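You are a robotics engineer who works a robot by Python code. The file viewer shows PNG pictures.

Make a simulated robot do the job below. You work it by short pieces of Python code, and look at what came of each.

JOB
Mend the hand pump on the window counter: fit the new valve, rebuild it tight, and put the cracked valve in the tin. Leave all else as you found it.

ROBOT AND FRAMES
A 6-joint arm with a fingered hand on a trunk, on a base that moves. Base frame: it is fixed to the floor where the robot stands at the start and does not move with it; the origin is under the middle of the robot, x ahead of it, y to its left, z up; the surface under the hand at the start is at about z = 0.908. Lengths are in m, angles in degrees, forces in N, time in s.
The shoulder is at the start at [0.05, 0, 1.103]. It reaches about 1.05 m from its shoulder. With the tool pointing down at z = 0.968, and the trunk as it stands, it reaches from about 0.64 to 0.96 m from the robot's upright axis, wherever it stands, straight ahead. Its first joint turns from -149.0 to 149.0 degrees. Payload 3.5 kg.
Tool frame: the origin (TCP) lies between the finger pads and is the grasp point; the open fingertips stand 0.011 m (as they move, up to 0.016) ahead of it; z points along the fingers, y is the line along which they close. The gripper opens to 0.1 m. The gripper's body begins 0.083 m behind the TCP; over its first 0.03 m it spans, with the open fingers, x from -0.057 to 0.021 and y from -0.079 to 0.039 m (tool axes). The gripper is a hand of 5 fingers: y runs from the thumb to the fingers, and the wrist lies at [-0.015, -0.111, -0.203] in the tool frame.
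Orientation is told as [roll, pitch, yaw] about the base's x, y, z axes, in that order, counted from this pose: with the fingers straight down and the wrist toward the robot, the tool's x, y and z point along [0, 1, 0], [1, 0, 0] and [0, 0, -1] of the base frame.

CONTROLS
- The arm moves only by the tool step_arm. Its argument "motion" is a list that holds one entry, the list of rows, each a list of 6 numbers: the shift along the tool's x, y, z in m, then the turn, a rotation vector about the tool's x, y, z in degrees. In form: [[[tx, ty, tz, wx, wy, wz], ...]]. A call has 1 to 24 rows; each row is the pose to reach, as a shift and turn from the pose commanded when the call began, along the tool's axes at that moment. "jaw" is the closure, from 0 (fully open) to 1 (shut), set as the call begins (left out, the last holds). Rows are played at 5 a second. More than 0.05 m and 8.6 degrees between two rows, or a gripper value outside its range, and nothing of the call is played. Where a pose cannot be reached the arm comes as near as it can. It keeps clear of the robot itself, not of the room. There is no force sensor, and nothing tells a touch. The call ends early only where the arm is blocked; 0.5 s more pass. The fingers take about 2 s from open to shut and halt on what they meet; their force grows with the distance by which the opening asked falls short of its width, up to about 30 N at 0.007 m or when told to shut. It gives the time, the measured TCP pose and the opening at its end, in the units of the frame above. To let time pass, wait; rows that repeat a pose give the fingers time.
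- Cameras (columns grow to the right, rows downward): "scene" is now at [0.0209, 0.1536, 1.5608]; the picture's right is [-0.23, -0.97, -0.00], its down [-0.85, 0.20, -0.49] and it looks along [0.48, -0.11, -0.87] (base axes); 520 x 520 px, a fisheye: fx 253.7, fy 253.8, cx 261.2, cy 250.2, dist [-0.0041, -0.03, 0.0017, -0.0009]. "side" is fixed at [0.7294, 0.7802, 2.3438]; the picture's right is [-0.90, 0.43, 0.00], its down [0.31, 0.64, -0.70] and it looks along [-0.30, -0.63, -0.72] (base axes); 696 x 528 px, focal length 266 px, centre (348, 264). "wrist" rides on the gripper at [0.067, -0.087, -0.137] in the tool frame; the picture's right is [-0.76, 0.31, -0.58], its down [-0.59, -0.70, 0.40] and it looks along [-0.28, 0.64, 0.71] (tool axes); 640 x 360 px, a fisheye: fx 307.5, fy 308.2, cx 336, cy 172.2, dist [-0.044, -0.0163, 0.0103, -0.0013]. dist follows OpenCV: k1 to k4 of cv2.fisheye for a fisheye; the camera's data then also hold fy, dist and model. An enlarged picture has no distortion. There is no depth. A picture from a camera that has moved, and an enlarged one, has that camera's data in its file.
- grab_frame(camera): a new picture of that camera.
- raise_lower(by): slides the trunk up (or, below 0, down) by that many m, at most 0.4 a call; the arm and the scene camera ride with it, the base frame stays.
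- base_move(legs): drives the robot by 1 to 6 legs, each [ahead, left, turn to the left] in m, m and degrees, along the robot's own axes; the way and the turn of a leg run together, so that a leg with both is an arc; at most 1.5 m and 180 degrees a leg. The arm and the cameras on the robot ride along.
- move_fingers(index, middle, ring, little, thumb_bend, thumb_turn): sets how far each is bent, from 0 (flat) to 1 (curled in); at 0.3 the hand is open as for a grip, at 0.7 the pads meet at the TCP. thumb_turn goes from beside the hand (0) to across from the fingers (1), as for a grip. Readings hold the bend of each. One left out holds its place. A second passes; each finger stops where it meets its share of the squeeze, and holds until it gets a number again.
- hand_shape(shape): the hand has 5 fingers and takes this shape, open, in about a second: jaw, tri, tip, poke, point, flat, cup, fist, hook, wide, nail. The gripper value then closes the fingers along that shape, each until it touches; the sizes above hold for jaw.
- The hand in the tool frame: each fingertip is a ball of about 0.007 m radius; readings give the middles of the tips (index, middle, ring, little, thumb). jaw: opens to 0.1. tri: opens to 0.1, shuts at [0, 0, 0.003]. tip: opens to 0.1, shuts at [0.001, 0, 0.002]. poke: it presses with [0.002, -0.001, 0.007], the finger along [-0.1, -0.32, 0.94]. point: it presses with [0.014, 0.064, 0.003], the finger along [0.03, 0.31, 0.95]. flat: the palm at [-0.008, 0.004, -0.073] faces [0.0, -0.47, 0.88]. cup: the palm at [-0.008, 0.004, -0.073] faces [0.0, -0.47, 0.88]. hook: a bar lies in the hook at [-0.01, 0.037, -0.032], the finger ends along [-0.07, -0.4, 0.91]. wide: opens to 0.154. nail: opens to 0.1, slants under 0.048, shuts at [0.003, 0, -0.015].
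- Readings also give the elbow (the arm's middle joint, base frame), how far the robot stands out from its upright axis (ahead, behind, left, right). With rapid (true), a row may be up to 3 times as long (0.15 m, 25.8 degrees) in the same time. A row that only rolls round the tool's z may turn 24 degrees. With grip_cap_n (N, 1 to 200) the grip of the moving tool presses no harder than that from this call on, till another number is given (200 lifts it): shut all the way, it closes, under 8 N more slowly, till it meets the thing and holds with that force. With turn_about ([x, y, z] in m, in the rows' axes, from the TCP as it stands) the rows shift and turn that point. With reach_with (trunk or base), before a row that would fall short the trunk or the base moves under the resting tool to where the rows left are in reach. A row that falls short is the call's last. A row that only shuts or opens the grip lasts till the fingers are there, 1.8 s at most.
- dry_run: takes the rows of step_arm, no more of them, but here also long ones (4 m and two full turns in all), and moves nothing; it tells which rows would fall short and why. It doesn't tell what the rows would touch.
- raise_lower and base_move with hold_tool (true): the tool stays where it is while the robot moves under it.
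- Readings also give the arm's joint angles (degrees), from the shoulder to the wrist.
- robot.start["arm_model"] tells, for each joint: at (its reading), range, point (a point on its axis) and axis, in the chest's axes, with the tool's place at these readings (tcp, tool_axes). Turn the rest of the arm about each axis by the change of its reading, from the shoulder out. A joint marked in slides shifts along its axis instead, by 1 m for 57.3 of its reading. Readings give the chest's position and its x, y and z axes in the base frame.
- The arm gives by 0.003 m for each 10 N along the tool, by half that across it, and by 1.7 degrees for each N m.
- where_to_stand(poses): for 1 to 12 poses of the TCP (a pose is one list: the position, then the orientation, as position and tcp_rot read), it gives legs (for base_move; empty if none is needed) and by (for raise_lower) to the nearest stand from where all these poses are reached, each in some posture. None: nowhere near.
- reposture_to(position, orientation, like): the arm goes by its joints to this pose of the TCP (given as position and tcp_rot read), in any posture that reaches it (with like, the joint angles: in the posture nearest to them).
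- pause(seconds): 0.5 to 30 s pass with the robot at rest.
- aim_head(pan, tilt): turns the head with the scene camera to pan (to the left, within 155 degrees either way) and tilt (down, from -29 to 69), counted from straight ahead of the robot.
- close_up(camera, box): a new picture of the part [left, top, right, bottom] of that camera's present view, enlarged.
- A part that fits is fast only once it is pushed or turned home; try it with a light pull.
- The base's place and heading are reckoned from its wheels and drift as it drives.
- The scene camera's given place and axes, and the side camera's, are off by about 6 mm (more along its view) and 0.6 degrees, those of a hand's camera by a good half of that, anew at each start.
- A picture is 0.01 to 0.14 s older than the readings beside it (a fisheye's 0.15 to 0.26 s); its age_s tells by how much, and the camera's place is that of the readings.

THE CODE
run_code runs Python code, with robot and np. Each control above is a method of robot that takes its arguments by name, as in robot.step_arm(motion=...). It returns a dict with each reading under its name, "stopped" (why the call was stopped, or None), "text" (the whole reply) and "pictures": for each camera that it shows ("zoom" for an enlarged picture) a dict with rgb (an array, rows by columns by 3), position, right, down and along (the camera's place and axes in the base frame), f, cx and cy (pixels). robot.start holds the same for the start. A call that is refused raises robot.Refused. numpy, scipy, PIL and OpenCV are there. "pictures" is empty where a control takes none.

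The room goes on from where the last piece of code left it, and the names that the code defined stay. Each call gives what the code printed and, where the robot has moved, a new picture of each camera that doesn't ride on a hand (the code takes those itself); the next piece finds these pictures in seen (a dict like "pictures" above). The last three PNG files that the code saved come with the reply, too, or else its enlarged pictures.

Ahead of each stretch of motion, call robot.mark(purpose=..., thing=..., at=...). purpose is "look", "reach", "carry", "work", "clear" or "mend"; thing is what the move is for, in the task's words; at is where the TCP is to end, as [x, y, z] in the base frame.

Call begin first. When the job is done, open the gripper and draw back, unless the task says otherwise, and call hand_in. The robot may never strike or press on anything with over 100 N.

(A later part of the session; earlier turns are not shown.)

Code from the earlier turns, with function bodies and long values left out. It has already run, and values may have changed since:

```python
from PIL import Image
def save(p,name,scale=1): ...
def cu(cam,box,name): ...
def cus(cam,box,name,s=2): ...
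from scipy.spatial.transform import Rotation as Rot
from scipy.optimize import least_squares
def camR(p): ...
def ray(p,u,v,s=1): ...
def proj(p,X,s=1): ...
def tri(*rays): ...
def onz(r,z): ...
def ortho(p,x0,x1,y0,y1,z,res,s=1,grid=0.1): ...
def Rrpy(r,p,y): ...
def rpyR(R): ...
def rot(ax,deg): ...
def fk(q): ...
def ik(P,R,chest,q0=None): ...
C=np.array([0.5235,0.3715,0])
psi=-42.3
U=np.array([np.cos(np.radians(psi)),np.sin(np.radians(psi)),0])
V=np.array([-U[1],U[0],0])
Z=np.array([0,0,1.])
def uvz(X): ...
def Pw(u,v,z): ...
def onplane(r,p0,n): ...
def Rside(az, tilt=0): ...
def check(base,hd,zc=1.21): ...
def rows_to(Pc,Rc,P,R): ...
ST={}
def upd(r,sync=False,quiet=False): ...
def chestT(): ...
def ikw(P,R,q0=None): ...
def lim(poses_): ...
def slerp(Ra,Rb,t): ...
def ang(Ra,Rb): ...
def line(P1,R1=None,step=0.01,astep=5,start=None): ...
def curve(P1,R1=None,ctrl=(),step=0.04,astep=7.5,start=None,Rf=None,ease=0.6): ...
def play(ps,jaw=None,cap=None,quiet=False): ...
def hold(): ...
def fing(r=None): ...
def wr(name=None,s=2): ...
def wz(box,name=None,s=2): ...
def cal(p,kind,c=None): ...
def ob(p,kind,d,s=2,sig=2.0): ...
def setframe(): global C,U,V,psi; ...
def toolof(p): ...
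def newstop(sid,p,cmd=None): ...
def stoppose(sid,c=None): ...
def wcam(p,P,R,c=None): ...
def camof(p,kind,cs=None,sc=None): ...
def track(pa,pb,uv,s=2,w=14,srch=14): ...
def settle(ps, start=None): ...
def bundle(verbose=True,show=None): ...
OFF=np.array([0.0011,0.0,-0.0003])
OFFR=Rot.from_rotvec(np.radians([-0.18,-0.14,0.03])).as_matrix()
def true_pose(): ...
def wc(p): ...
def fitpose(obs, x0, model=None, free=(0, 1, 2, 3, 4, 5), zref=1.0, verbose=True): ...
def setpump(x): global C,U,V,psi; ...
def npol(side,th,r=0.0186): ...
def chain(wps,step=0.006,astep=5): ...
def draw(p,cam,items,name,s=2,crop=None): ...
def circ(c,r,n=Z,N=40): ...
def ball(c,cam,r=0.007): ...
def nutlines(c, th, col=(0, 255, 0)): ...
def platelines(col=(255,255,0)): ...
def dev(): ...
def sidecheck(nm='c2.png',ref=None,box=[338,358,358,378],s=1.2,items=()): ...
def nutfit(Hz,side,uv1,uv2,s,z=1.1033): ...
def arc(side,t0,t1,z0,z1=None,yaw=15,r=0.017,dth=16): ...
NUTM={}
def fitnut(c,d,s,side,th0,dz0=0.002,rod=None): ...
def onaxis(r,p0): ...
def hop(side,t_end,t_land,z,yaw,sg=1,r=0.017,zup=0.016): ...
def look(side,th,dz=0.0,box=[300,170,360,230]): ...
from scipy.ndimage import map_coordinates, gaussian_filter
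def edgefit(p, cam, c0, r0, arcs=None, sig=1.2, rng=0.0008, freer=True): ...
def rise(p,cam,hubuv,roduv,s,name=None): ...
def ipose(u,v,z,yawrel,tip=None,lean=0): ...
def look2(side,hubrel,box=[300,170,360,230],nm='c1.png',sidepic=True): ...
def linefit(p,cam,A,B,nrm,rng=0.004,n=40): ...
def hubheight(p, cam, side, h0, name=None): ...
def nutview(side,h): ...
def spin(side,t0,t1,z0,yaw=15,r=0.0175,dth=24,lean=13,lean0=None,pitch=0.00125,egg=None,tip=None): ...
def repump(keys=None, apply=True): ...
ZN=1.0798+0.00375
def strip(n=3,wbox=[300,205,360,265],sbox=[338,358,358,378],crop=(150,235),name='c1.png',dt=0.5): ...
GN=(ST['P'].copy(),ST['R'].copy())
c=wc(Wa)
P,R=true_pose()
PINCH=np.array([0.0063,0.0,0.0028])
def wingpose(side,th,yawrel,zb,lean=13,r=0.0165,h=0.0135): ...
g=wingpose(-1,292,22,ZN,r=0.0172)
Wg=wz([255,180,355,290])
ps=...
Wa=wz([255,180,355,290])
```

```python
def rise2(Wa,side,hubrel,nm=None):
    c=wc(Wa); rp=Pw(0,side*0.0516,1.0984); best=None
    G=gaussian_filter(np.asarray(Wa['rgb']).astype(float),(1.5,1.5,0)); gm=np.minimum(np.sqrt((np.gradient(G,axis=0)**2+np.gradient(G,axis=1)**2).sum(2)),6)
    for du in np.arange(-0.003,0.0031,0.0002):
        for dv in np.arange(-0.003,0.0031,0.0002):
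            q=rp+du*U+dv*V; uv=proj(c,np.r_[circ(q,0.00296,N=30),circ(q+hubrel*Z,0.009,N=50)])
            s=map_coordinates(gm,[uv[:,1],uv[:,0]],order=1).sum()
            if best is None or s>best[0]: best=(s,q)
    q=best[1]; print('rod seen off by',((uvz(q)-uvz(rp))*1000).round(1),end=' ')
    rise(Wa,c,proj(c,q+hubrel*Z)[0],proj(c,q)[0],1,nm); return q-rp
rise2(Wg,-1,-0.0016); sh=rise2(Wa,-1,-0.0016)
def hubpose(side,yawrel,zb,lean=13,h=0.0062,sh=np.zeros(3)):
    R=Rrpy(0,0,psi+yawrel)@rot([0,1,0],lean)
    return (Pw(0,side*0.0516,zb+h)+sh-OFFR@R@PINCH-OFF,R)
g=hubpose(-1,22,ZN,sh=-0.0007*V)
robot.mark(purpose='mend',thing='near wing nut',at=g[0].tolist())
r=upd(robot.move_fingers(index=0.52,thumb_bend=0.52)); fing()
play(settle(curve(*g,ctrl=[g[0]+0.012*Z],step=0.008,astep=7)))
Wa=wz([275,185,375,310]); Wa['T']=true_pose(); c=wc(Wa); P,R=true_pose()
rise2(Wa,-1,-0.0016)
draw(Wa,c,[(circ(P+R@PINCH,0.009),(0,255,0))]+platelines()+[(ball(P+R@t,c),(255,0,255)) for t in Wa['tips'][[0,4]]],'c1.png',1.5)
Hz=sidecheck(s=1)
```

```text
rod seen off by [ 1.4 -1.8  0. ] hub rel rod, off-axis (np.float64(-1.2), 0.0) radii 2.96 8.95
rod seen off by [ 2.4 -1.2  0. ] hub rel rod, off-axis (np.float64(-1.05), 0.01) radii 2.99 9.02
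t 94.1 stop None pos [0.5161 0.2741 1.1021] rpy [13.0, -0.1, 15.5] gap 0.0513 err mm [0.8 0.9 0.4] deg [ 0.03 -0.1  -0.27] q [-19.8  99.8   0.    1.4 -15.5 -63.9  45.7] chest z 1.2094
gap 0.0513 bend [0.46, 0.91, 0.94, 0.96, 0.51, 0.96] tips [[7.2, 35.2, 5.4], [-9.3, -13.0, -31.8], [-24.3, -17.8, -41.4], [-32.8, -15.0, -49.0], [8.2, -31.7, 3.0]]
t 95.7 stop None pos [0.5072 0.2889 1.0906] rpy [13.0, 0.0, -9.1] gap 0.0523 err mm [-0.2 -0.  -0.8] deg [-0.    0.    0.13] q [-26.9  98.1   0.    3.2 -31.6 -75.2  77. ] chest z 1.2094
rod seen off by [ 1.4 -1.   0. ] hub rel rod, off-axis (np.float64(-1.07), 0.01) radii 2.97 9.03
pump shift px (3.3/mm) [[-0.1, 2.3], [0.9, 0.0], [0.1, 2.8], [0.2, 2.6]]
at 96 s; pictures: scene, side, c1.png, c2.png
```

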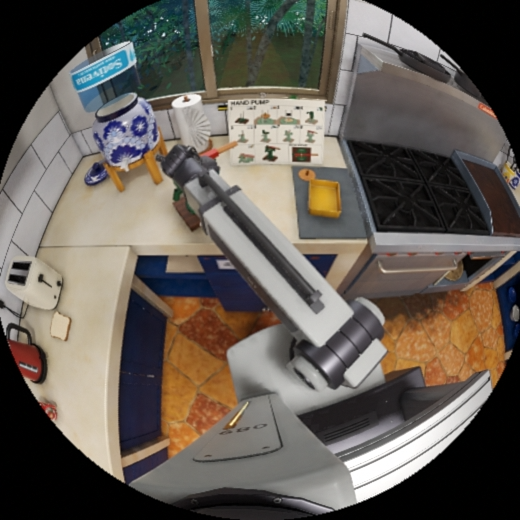

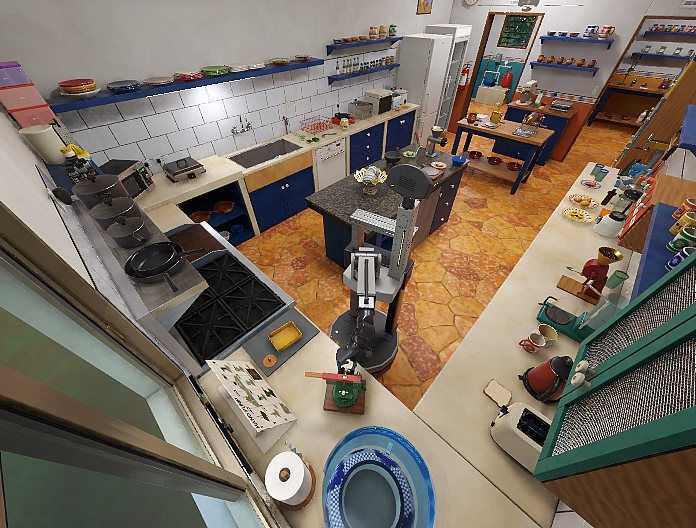

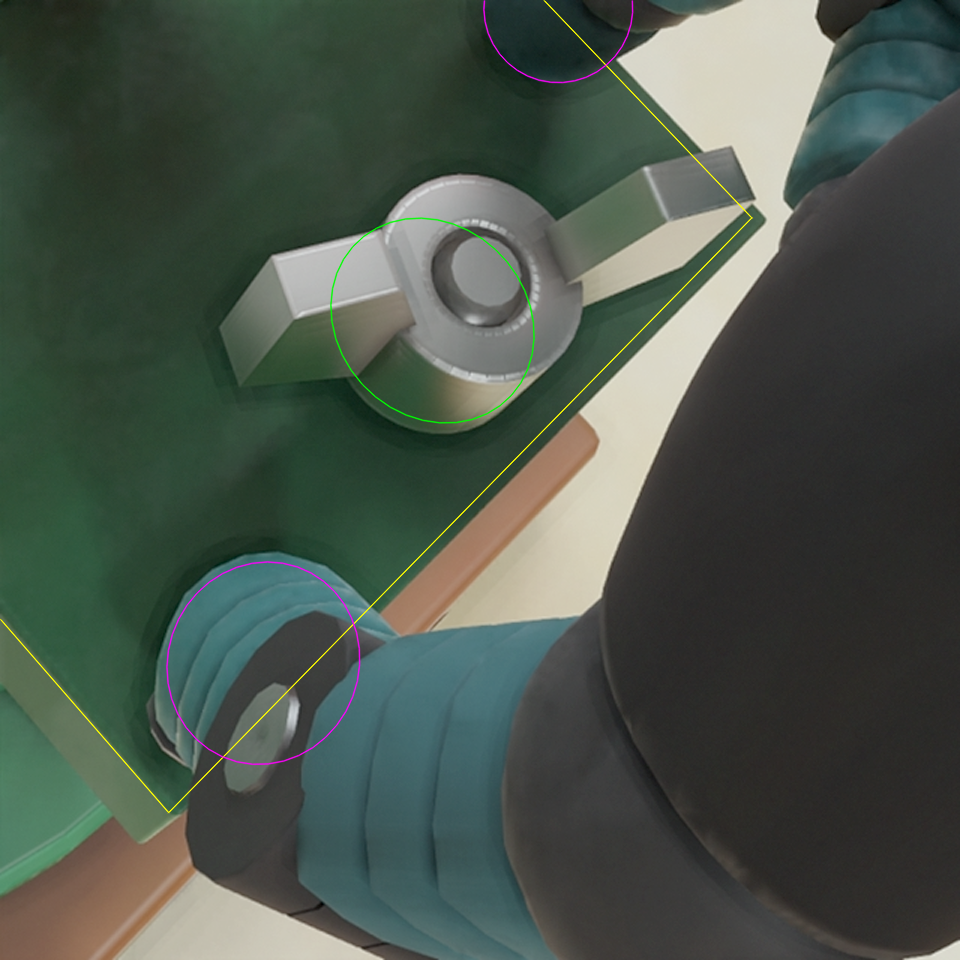

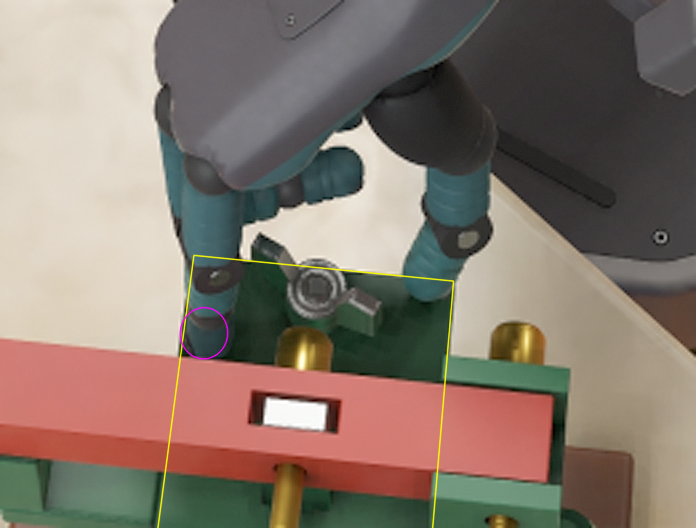

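```python
TIP_S=np.array([0.0065,0.0312,0.0040])
robot.mark(purpose='work',thing='near wing nut',at=ipose(*npol(-1,327,0.0175),1.104,18,tip=TIP_S,lean=13)[0].tolist())
h=0.0130+0.0043
zb=1.0983+h-0.013
ps=chain([ipose(*npol(-1,25,0.026),zb-0.003,20,tip=TIP_S,lean=13),ipose(*npol(-1,40,0.0185),zb,18,tip=TIP_S,lean=13)],0.009)+spin(-1,40,327,zb,yaw=18,tip=TIP_S,pitch=0.001)
play(ps+[ps[-1]],quiet=True); fing()
Wa,c=nutview(-1,h+0.0007); h1,off=hubheight(Wa,c,-1,h+0.0007,'c1.png'); h=h1
for i in range(1):
    ps=spin(-1,327,327+360,1.0983+h-0.013,yaw=18,tip=TIP_S)
    play(ps+[ps[-1]],quiet=True); fing()
    Wa,c=nutview(-1,h+0.00125); h1,off=hubheight(Wa,c,-1,h+0.00125,'c3.png'); dh=h1-h; h=h1
    if dh<0.0009: break
Hz=sidecheck(s=1)
```

```text
gap 0.0613 bend [0.4, 0.91, 0.94, 0.96, 0.45, 0.97] tips [[5.0, 44.8, 3.2], [-9.3, -13.0, -31.8], [-24.3, -17.8, -41.4], [-32.8, -15.0, -49.0], [8.2, -31.7, 3.0]]
hub top over plate 17.39 mm, off axis 0.09, shift 2.0 1.7
gap 0.0628 bend [0.41, 0.91, 0.94, 0.96, 0.45, 0.97] tips [[3.6, 46.0, 1.7], [-9.3, -13.0, -31.8], [-24.3, -17.8, -41.4], [-32.8, -15.0, -49.0], [8.2, -31.7, 3.0]]
hub top over plate 17.53 mm, off axis 0.13, shift 2.6 -0.7
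pump shift px (3.3/mm) [[-0.1, 2.3], [3.6, -36.2], [0.2, 2.5], [0.2, 2.6]]
at 103 s; pictures: scene, side, c1.png, c3.png, c2.png
```

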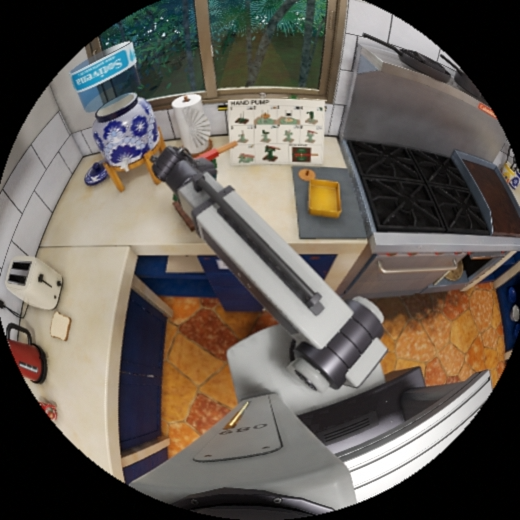

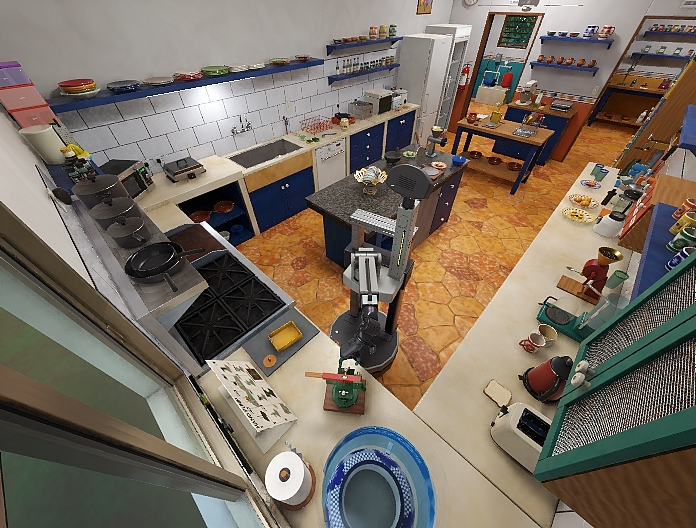

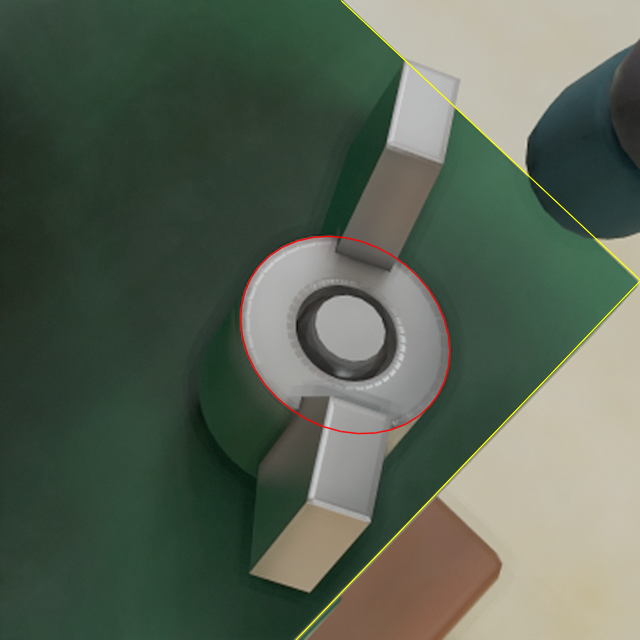

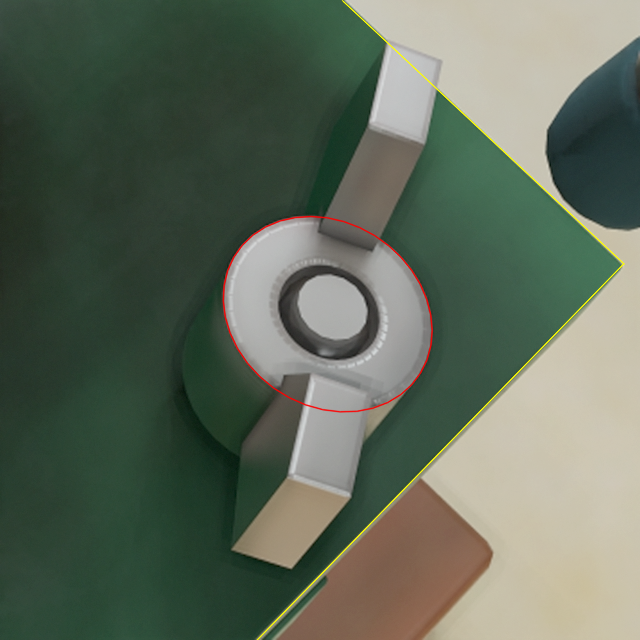

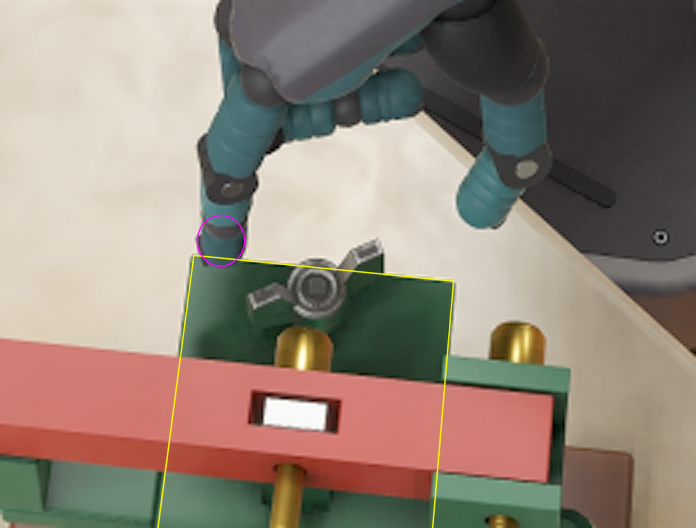

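```python
print(ST['r']['text'])
robot.mark(purpose='mend',thing='near wing nut',at=ST['P'].tolist())
r=upd(robot.move_fingers(index=0.5,thumb_bend=0.5)); fing()
strip(3,wbox=[300,120,420,240],crop=(110,170))
```

```text
clock: 102.8
position: [0.4858, 0.2808, 1.1071]
tcp_rot: [12.8, 0.1, -13.3]
finger_gap: 0.0628
shape: fingers
bend: [0.41, 0.91, 0.94, 0.96, 0.45, 0.97]
fingertips: [[0.0036, 0.046, 0.0017], [-0.0093, -0.013, -0.0318], [-0.0243, -0.0178, -0.0414], [-0.0328, -0.015, -0.049], [0.0082, -0.0317, 0.003]]
joint angles: [-29.2, 100.1, 0.0, 2.8, -33.5, -80.5, 81.3]
elbow: [0.323, 0.1606, 1.2842]
joints allow a turn about the tool's z of: [60.0, -20.0]
trunk travel left (down, up): [-0.705, 0.005]
robot x, y, heading: [0.0964, -0.2453, 34.6]
stands out: [0.666, 0.31, 0.328, 0.31]
chest position: [0.0948, -0.2466, 1.2094]
chest axes: [[0.8219, 0.5696, 0.0007], [-0.5696, 0.8219, -0.0012], [-0.0013, 0.0005, 1.0]]
head pan, tilt: [-13.5, 60.6]
t 103.7 stop None pos [0.4856 0.2805 1.1071] rpy [12.8, 0.2, -13.3] gap 0.0505 err mm [ 1.2 -0.1  0.5] deg [-0.15  0.24 -0.07] q [-29.3 100.    0.    2.7 -33.6 -80.5  81.4] chest z 1.2094
gap 0.0505 bend [0.5, 0.91, 0.94, 0.96, 0.49, 0.96] tips [[6.2, 31.7, 3.4], [-9.3, -13.0, -31.8], [-24.3, -17.8, -41.4], [-32.8, -15.0, -49.0], [8.2, -34.2, 3.8]]
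104.2 gap 0.0507 bend [0.5, 0.91, 0.94, 0.96, 0.49, 0.96] tips [[6.2, 31.7, 3.4], [-9.3, -13.0, -31.8], [-24.3, -17.8, -41.4], [-32.8, -15.0, -49.0], [8.2, -34.2, 3.8]]
104.7 gap 0.0507 bend [0.5, 0.91, 0.94, 0.96, 0.49, 0.96] tips [[6.2, 31.7, 3.4], [-9.3, -13.0, -31.8], [-24.3, -17.8, -41.4], [-32.8, -15.0, -49.0], [8.2, -34.2, 3.8]]
at 105 s; pictures: scene, side, c1.png
```

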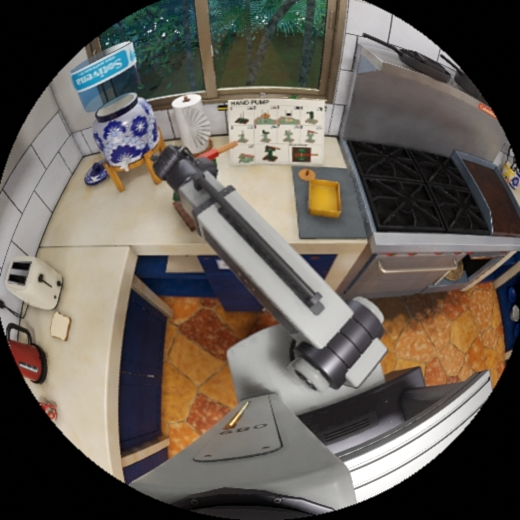

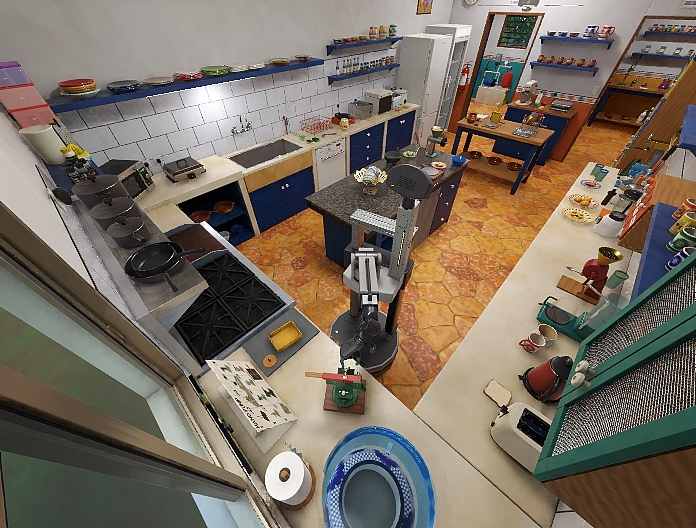

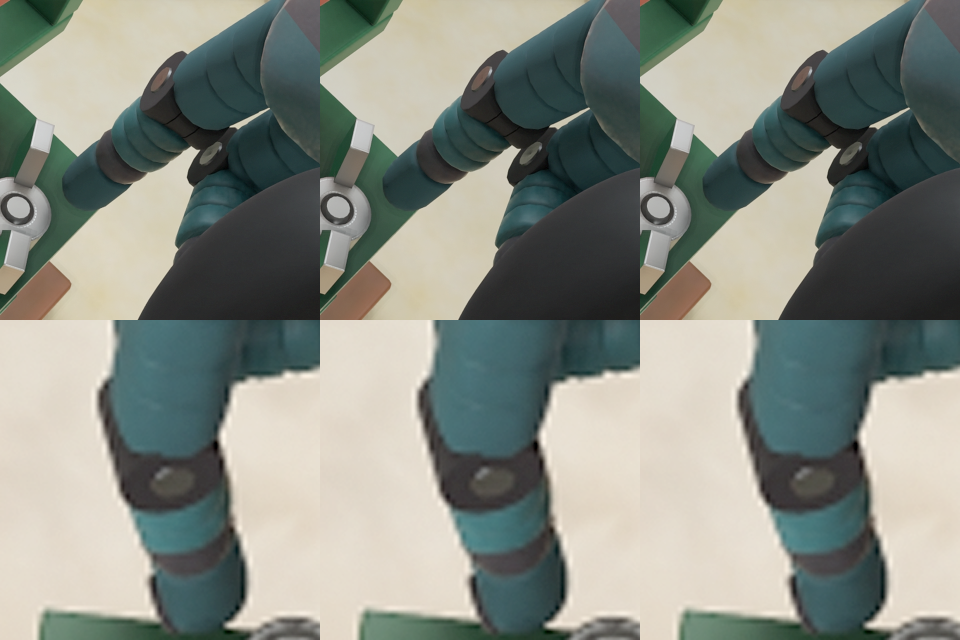

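```python
TIP_S=np.array([0.0062,0.0317,0.0036])
robot.mark(purpose='work',thing='near wing nut',at=ST['P'].tolist())
h=0.0175
def turns_loop(side,n,h,t0,sg=1,yaw=18,lean=13,tip=None,exp0=None,minrise=0.0009):
    tip=TIP_S if tip is None else tip
    for i in range(n):
        ps=spin(side,t0,t0+sg*360,1.0983+h-0.013,yaw=yaw,lean=lean,tip=tip)
        play(ps+[ps[-1]],quiet=True); t=np.array(ST['r']['fingertips'][0]); print('tip',(t*1000).round(1),end=' ')
        Wa,c=nutview(side,h+sg*0.00125); h1,off=hubheight(Wa,c,side,h+sg*0.00125,'c1.png'); dh=(h1-h)*sg; h=h1
        if dh<minrise or off>0.35 or np.linalg.norm(t-tip)>0.004: print('halt'); break
    return h
h=turns_loop(-1,3,h,327)
Hz=sidecheck(s=1)
```

```text
tip [ 4.8 32.5  2.7] hub top over plate 18.31 mm, off axis 0.13, shift 2.1 0.2
halt
pump shift px (3.3/mm) [[-0.1, 2.3], [3.3, -36.7], [0.2, 2.5], [0.2, 2.6]]
at 108 s; pictures: scene, side, c1.png, c2.png
```

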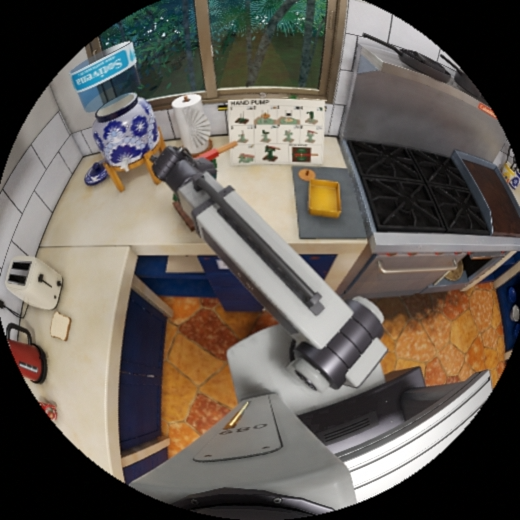

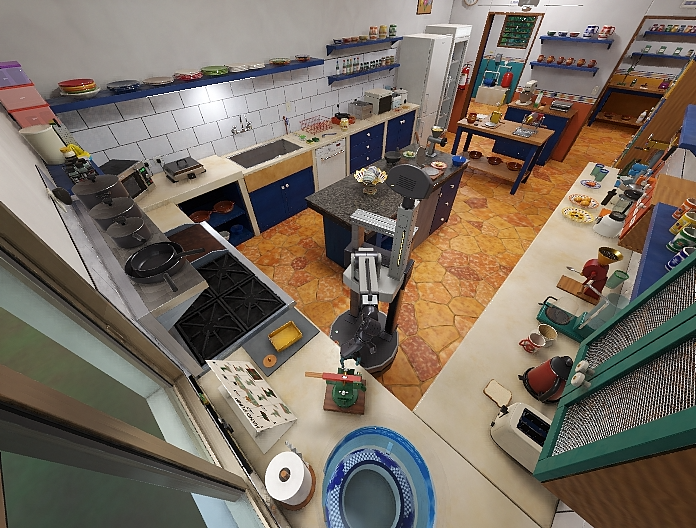

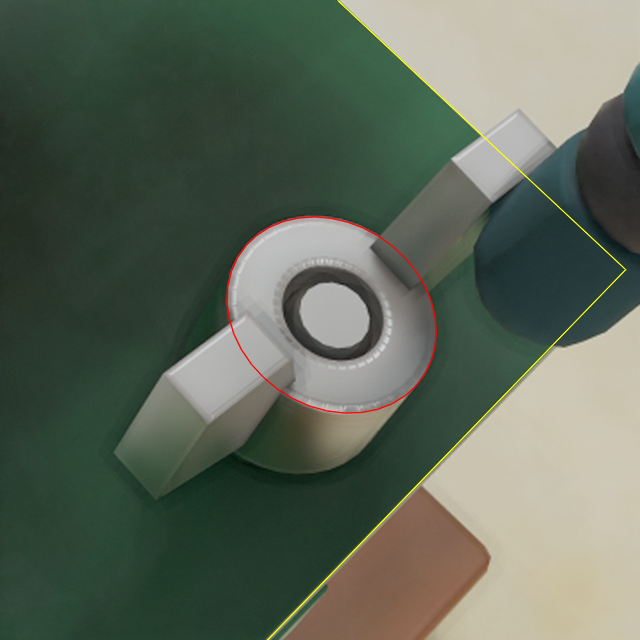

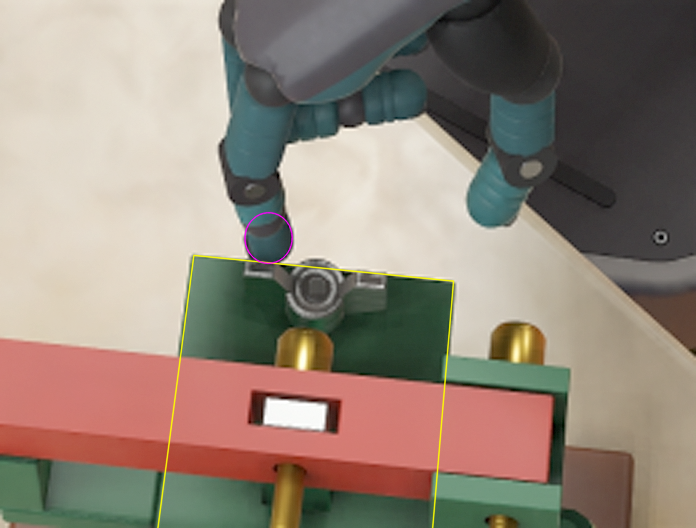

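```python
sh=rise2(Wa,-1,0.0003)
def turns_loop(side,n,h,t0,sg=1,yaw=18,lean=13,tip=None,minrise=0.0006,r=0.0175):
    tip=TIP_S if tip is None else tip
    for i in range(n):
        ps=spin(side,t0,t0+sg*360,1.0983+h-0.013,yaw=yaw,lean=lean,tip=tip,r=r)
        play(ps+[ps[-1]],quiet=True); t=np.array(ST['r']['fingertips'][0]); print('tip',(t*1000).round(1),end=' ')
        Wa,c=nutview(side,h+sg*0.00125); ST['Wa']=Wa; h1,off=hubheight(Wa,c,side,h+sg*0.00125,'c1.png'); dh=(h1-h)*sg; h=h1
        if h<0.0212: rise2(Wa,side,h-0.0183)
        if dh<minrise or off>0.4 or np.linalg.norm(t-tip)>0.004: print('halt'); break
    return h
h=turns_loop(-1,3,0.0185,327)
Hz=sidecheck(s=1)
```

```text
rod seen off by [1.8 0.4 0. ] hub rel rod, off-axis (np.float64(-0.85), 0.0) radii 2.96 8.95
tip [ 4.8 32.5  2.7] hub top over plate 18.29 mm, off axis 0.15, shift 3.7 0.3
rod seen off by [ 3.  -0.4  0. ] hub rel rod, off-axis (np.float64(0.13), 0.19) radii 2.97 9.05
halt
pump shift px (3.3/mm) [[-0.1, 2.3], [3.4, -36.8], [0.2, 2.5], [0.2, 2.6]]
at 111 s; pictures: scene, side, c1.png, c2.png
```

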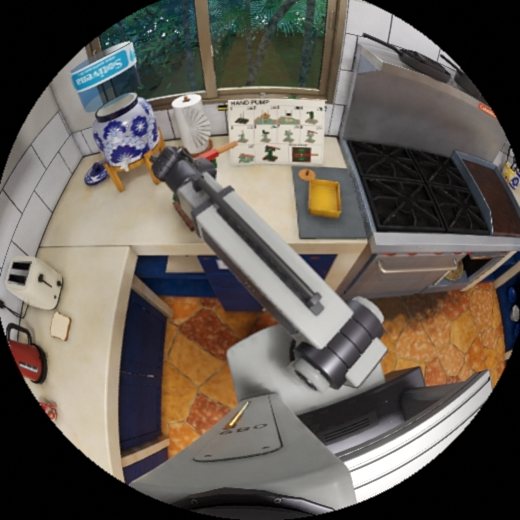

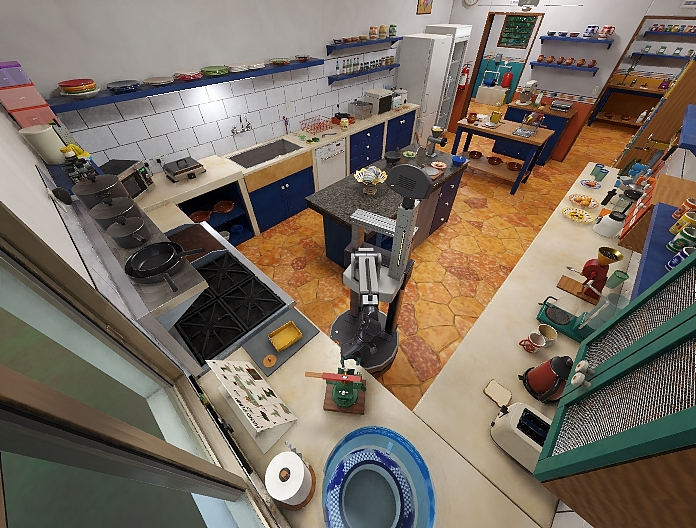

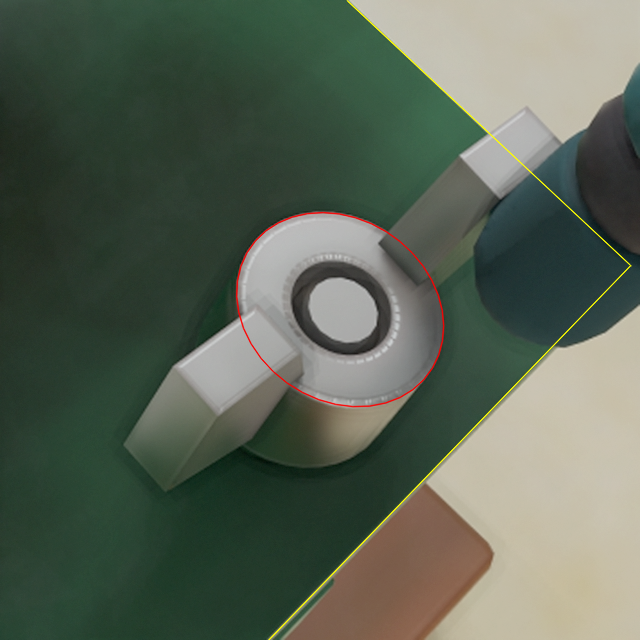

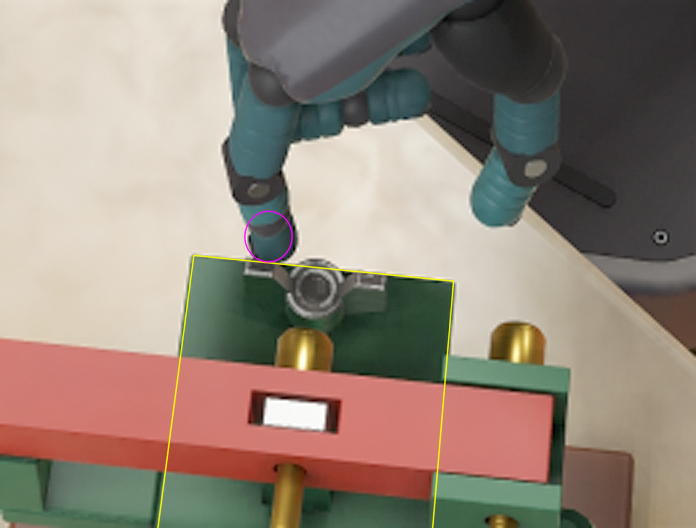

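```python
Wa=ST['Wa']; rise(Wa,wc(Wa),(340,310),(342,311),1,None)
ZN=1.0798+0.0053
ps=spin(-1,327,440,1.1036,yaw=18,tip=TIP_S,pitch=0)
back=[ipose(*npol(-1,60,0.019),1.103,18,tip=TIP_S,lean=13),ipose(*npol(-1,35,0.023),1.101,18,tip=TIP_S,lean=13)]
g=hubpose(-1,18,ZN,h=0.0078,sh=-0.0005*V)
robot.mark(purpose='reach',thing='near wing nut',at=g[0].tolist())
play(settle(ps+back+line(*g,step=0.006,start=back[-1]))); fing(); dev()
def hubview(side,zb,box=[275,185,375,310]):
    Wa=wz(box); Wa['T']=true_pose(); c=wc(Wa); P,R=true_pose(); ST['Wa']=Wa
    s=rise2(Wa,side,zb+0.013-1.0981)
    X=Pw(0,side*0.0516,zb+0.0065)+s; print('hub middle rel. pinch point (tool axes, mm)',((R.T@(X-P)-PINCH)*1000).round(1))
    draw(Wa,c,[(circ(P+R@PINCH,0.009),(0,255,0))]+platelines()+[(ball(P+R@t,c),(255,0,255)) for t in Wa['tips'][[0,4]]],'c1.png',1.5)
hubview(-1,ZN)
Hz=sidecheck(s=1)
```

```text
hub rel rod, off-axis (np.float64(0.13), 0.19) radii 2.97 9.03
t 113.9 stop None pos [0.5073 0.2889 1.0956] rpy [12.8, 0.1, -13.2] gap 0.052 err mm [ 0.3 -0.3  1.1] deg [-0.17  0.14  0.03] q [-27.6  98.5   0.    3.6 -33.2 -78.3  80.8] chest z 1.2094
gap 0.052 bend [0.5, 0.91, 0.94, 0.96, 0.49, 0.96] tips [[4.8, 32.5, 2.7], [-9.3, -13.0, -31.8], [-24.3, -17.8, -41.4], [-32.8, -15.0, -49.0], [8.2, -34.2, 3.8]]
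dev reading [-0.5 -0.7  1.4] dev cam [-0.7 -0.5  0. ]
rod seen off by [ 0.4 -0.6  0. ] hub rel rod, off-axis (np.float64(-0.9), 0.18) radii 2.95 8.94
hub middle rel. pinch point (tool axes, mm) [-0.5  0.3  1.2]
pump shift px (3.3/mm) [[-0.1, 2.3], [3.4, -36.3], [0.1, 2.6], [0.2, 2.6]]
at 114 s; pictures: scene, side, c1.png, c2.png
```

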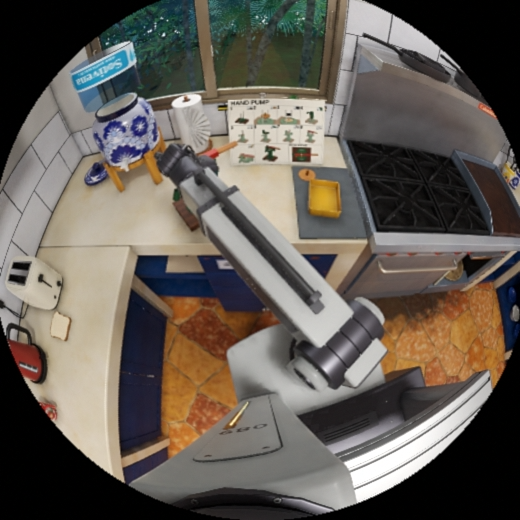

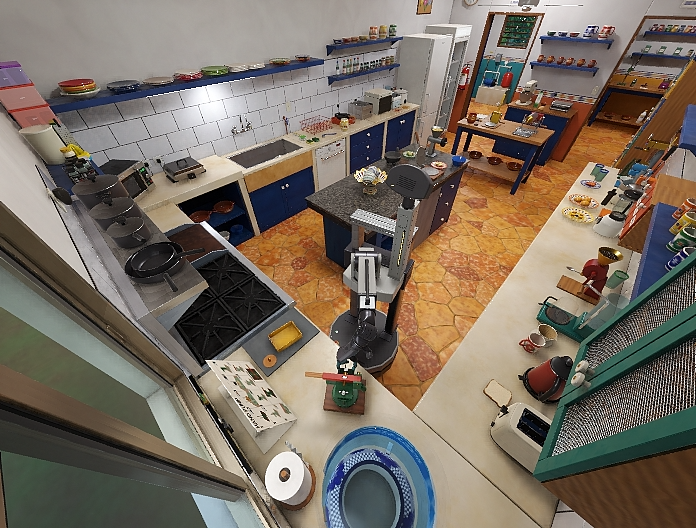

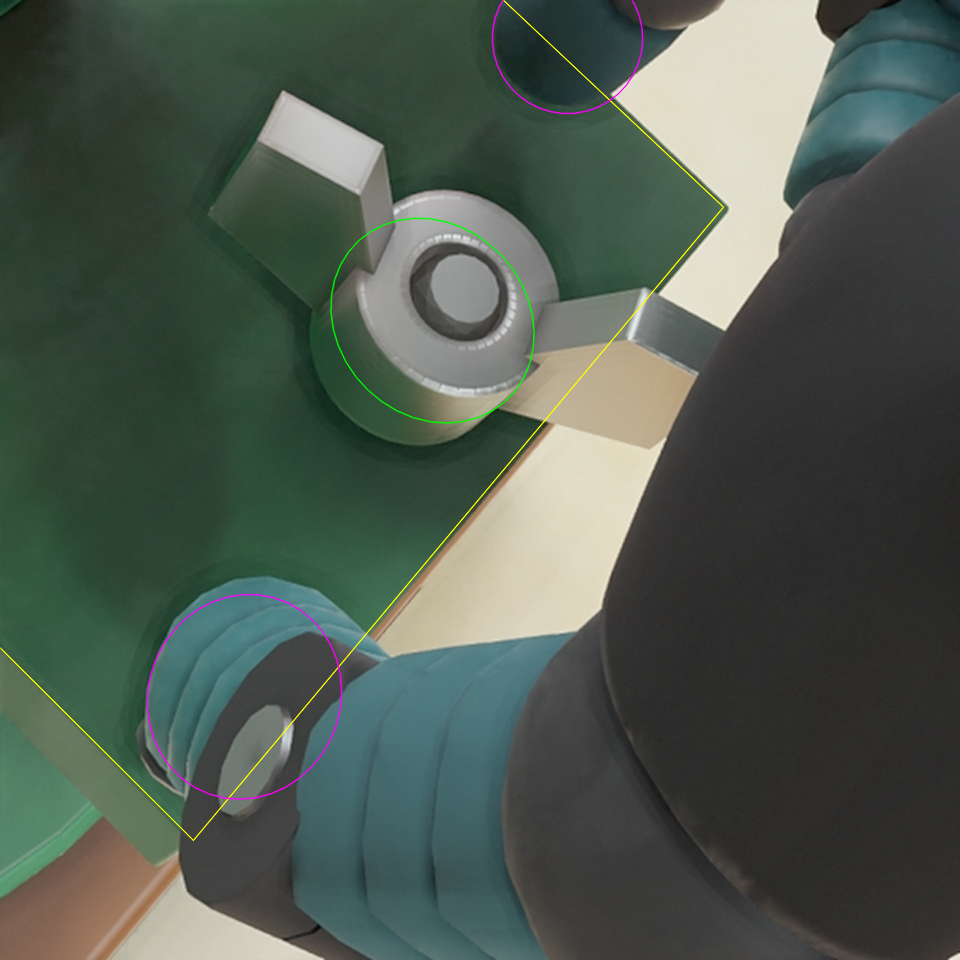

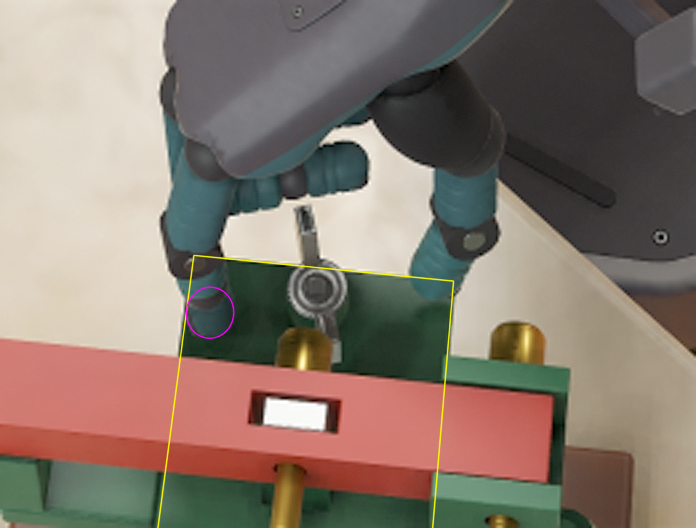

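```python
ZN=1.0798+0.0050
r=upd(robot.move_fingers(index=0.72,thumb_bend=0.65,thumb_turn=0.955)); fing(); dev()
GN=(ST['P'].copy(),ST['R'].copy())
Wg=wz([275,185,375,310]); Wg['T']=true_pose()
robot.mark(purpose='carry',thing='near wing nut',at=[0.66,0.10,0.92])
play(settle(line(ST['P']+0.008*Z,step=0.003))); fing(); dev()
Wa=wz([275,185,375,310]); Wa['T']=true_pose()
def pair(a,b,nm='c1.png'): Image.fromarray((255*(np.hstack([a['rgb'],b['rgb']])/255.)**0.7).astype(np.uint8)).save(nm)
pair(Wg,Wa)
```

```text
t 115.2 stop None pos [0.5086 0.288  1.0952] rpy [12.8, 0.0, -13.3] gap 0.0137 err mm [ 1.6 -1.2  0.7] deg [-0.19  0.05 -0.07] q [-27.5  98.4   0.    3.6 -33.3 -78.2  80.8] chest z 1.2087
gap 0.0137 bend [0.67, 0.91, 0.94, 0.96, 0.64, 0.98] tips [[6.7, 12.0, 2.7], [-9.3, -13.0, -31.8], [-24.3, -17.8, -41.4], [-32.8, -15.0, -49.0], [6.2, -16.3, 2.9]]
dev reading [ 1.  -0.8  1. ] dev cam [1.2 0.3 0.6]
t 116.3 stop None pos [0.508  0.2901 1.1018] rpy [12.8, 0.0, -13.3] gap 0.0128 err mm [ 1.   0.9 -0.7] deg [-0.19  0.05 -0.07] q [-27.5  99.2   0.    3.7 -33.2 -78.9  80.4] chest z 1.2087
gap 0.0128 bend [0.67, 0.91, 0.94, 0.96, 0.66, 0.99] tips [[6.7, 12.0, 2.7], [-9.3, -13.0, -31.8], [-24.3, -17.8, -41.4], [-32.8, -15.0, -49.0], [4.4, -16.0, 4.3]]
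dev reading [-0.6  0.7 -0.4] dev cam [ 1.8 -0.1 -0.5]
at 116 s; pictures: scene, side, c1.png
```

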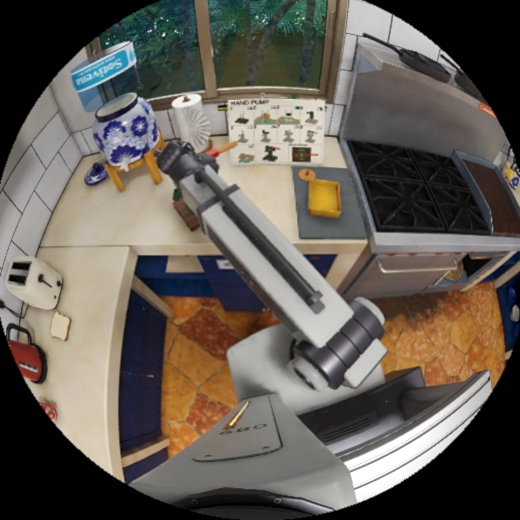

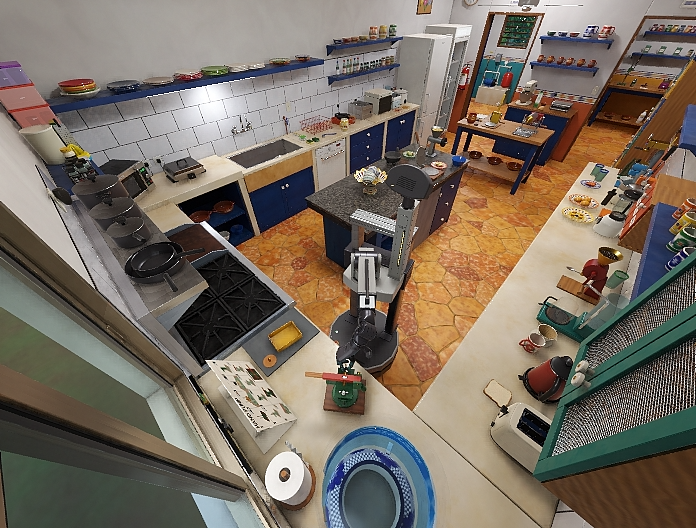

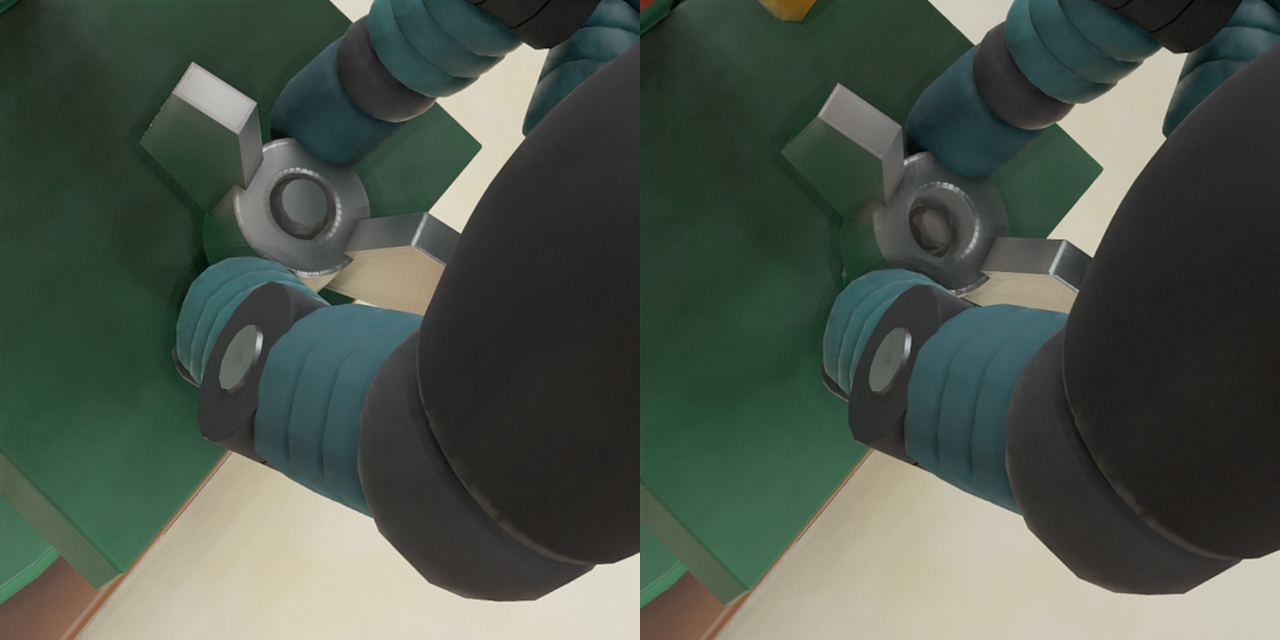

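```python
P_=ST['P'].copy()
play(settle(chain([(P_+0.011*Z,ST['R']),(P_+0.015*Z-0.004*V,ST['R']),(P_+0.017*Z-0.025*V,ST['R'])],0.004)[:4]+[(P_+0.016*Z-0.012*V,ST['R']),(P_+0.017*Z-0.025*V,ST['R'])])); fing()
Wa=wz([265,185,365,300]); Wa['T']=true_pose(); draw(Wa,wc(Wa),[],'c1.png',1.5)
Hz=sidecheck(s=1.5)
```

```text
t 118.2 stop None pos [0.4944 0.267  1.1192] rpy [12.8, 0.1, -13.3] gap 0.0105 err mm [ 0.3 -0.8 -0.3] deg [-0.17  0.14 -0.07] q [-27.7 101.5   0.    2.5 -33.  -80.9  79.2] chest z 1.2102
gap 0.0105 bend [0.65, 0.91, 0.94, 0.96, 0.64, 1.0] tips [[7.2, 13.2, 2.3], [-9.3, -13.0, -31.8], [-24.3, -17.8, -41.4], [-32.8, -15.0, -49.0], [5.4, -12.0, 1.0]]
pump shift px (3.3/mm) [[-0.1, 2.3], [3.5, -37.1], [0.1, 2.8], [0.2, 2.5]]
at 118 s; pictures: scene, side, c1.png, c2.png
```

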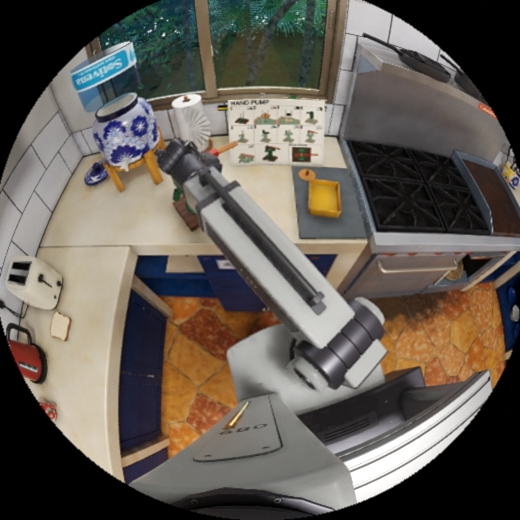

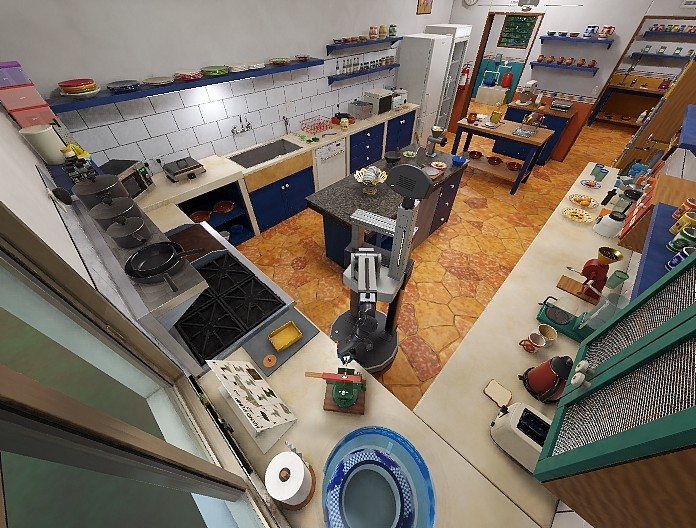

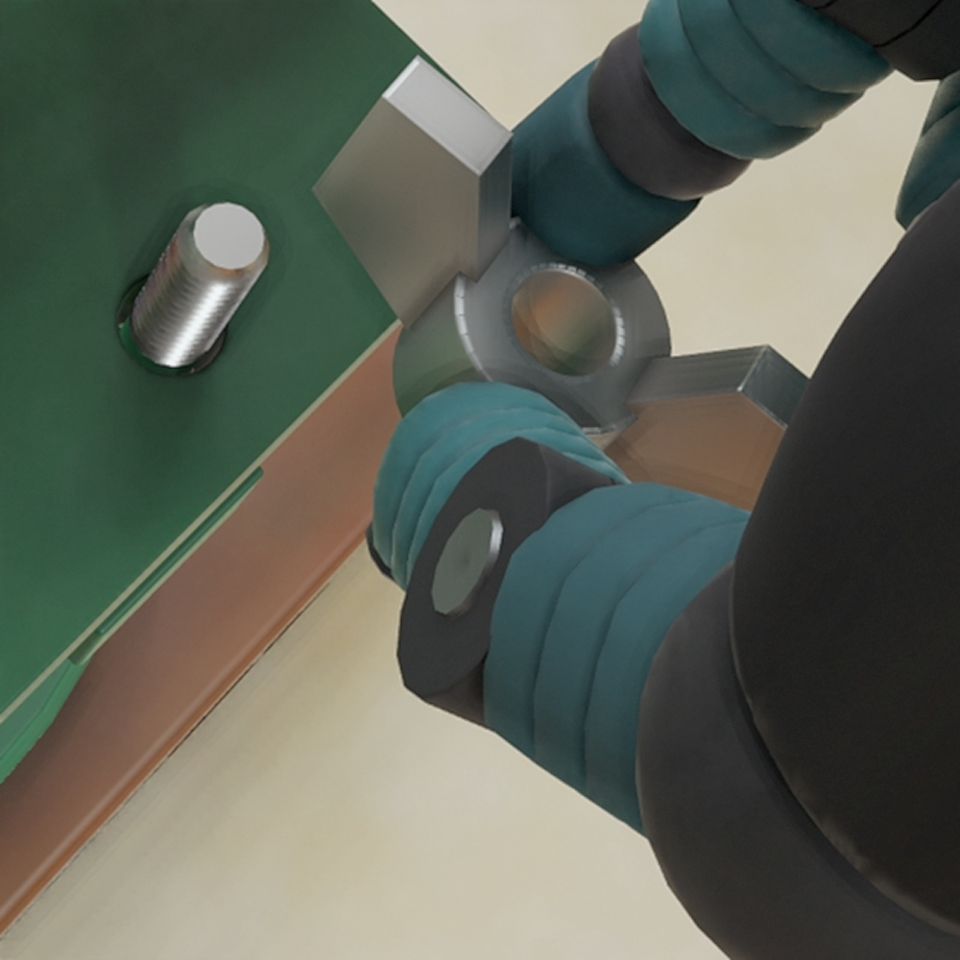

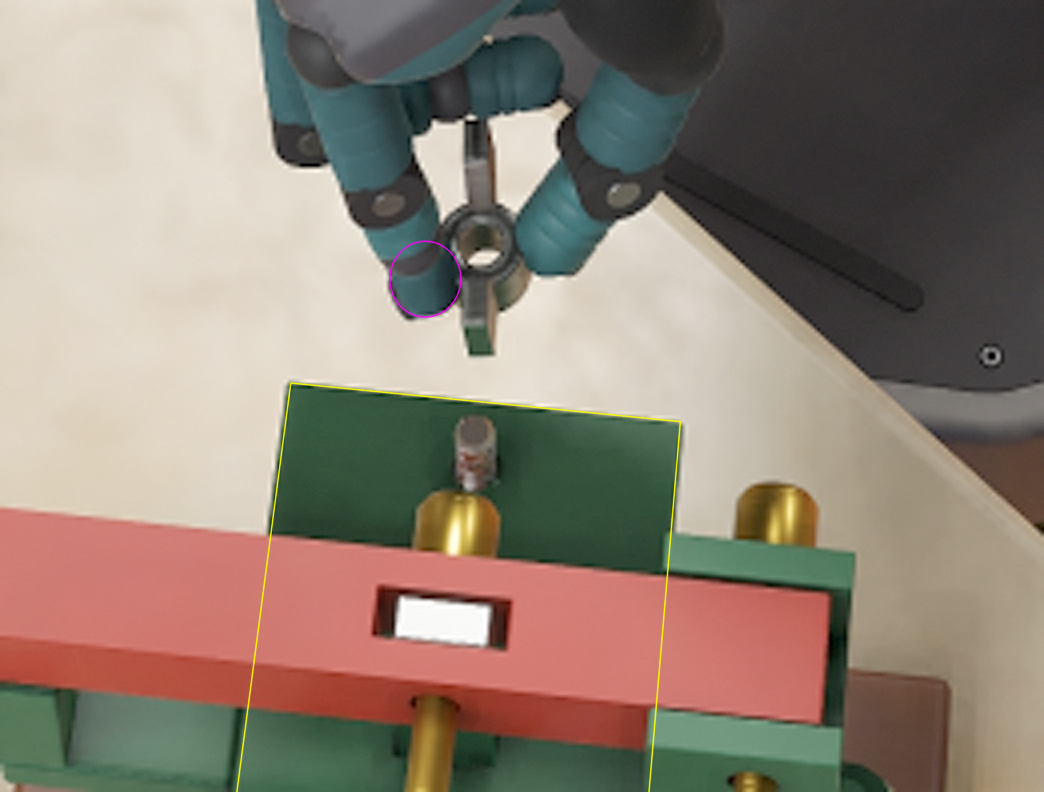

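```python
NUTM['hub']=np.array([0,0,0.013])
for nm,sg in (('a',1),('b',-1)):
    NUTM[nm+'ll']=np.array([sg*0.0207,sg*0.0023,0.009]); NUTM[nm+'lr']=np.array([sg*0.0207,-sg*0.0023,0.009])
def fit6(obs,model,P0_,R0_,prior=None):
    def f(x):
        R=Rot.from_rotvec(x[3:]).as_matrix()@R0_
        out=[((proj(c,np.array([P0_+x[:3]+R@model[k] for k in d]),s)-np.array(list(d.values())))/sig).ravel() for c,d,s,sig in obs]
        if prior is not None: out.append(x/prior)
        return np.concatenate(out)
    sol=least_squares(f,np.zeros(6),x_scale=[.001]*3+[.02]*3,loss='soft_l1'); print('rms',np.sqrt(np.mean(sol.fun**2)).round(2))
    return P0_+sol.x[:3],Rot.from_rotvec(sol.x[3:]).as_matrix()@R0_
P,R=true_pose()
Pn_,Rn_=fit6([(wc(Wa),{'aor':(418,56),'aol':(384,94),'ail':(481,174),'air':(513,136),'all':(313,190),'hub':(565,322),'bir':(740,389),'bil':(765,346)},1.5,2)],NUTM,P+R@PINCH-0.008*Z,rot(Z,psi+105))
print('nut bottom',uvz(Pn_),'axis',[Rn_[:,2]@U,Rn_[:,2]@V],'wing az',np.degrees(np.arctan2(Rn_[:,0]@V,Rn_[:,0]@U)))
for t in Wa['tips'][[0,4]]: print('tip in nut frame',(Rn_.T@(P+R@t-Pn_)*1000).round(1))
```

```text
rms 0.47
nut bottom [ 0.0003 -0.0784  1.1104] axis [np.float64(0.07525400472257011), np.float64(-0.013942707897690653)] wing az 95.46371565125821
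tip in nut frame [  5.2 -11.9   9. ]
tip in nut frame [-2.3 12.3  8.2]
at 118 s; pictures: none, as the robot has not moved
```

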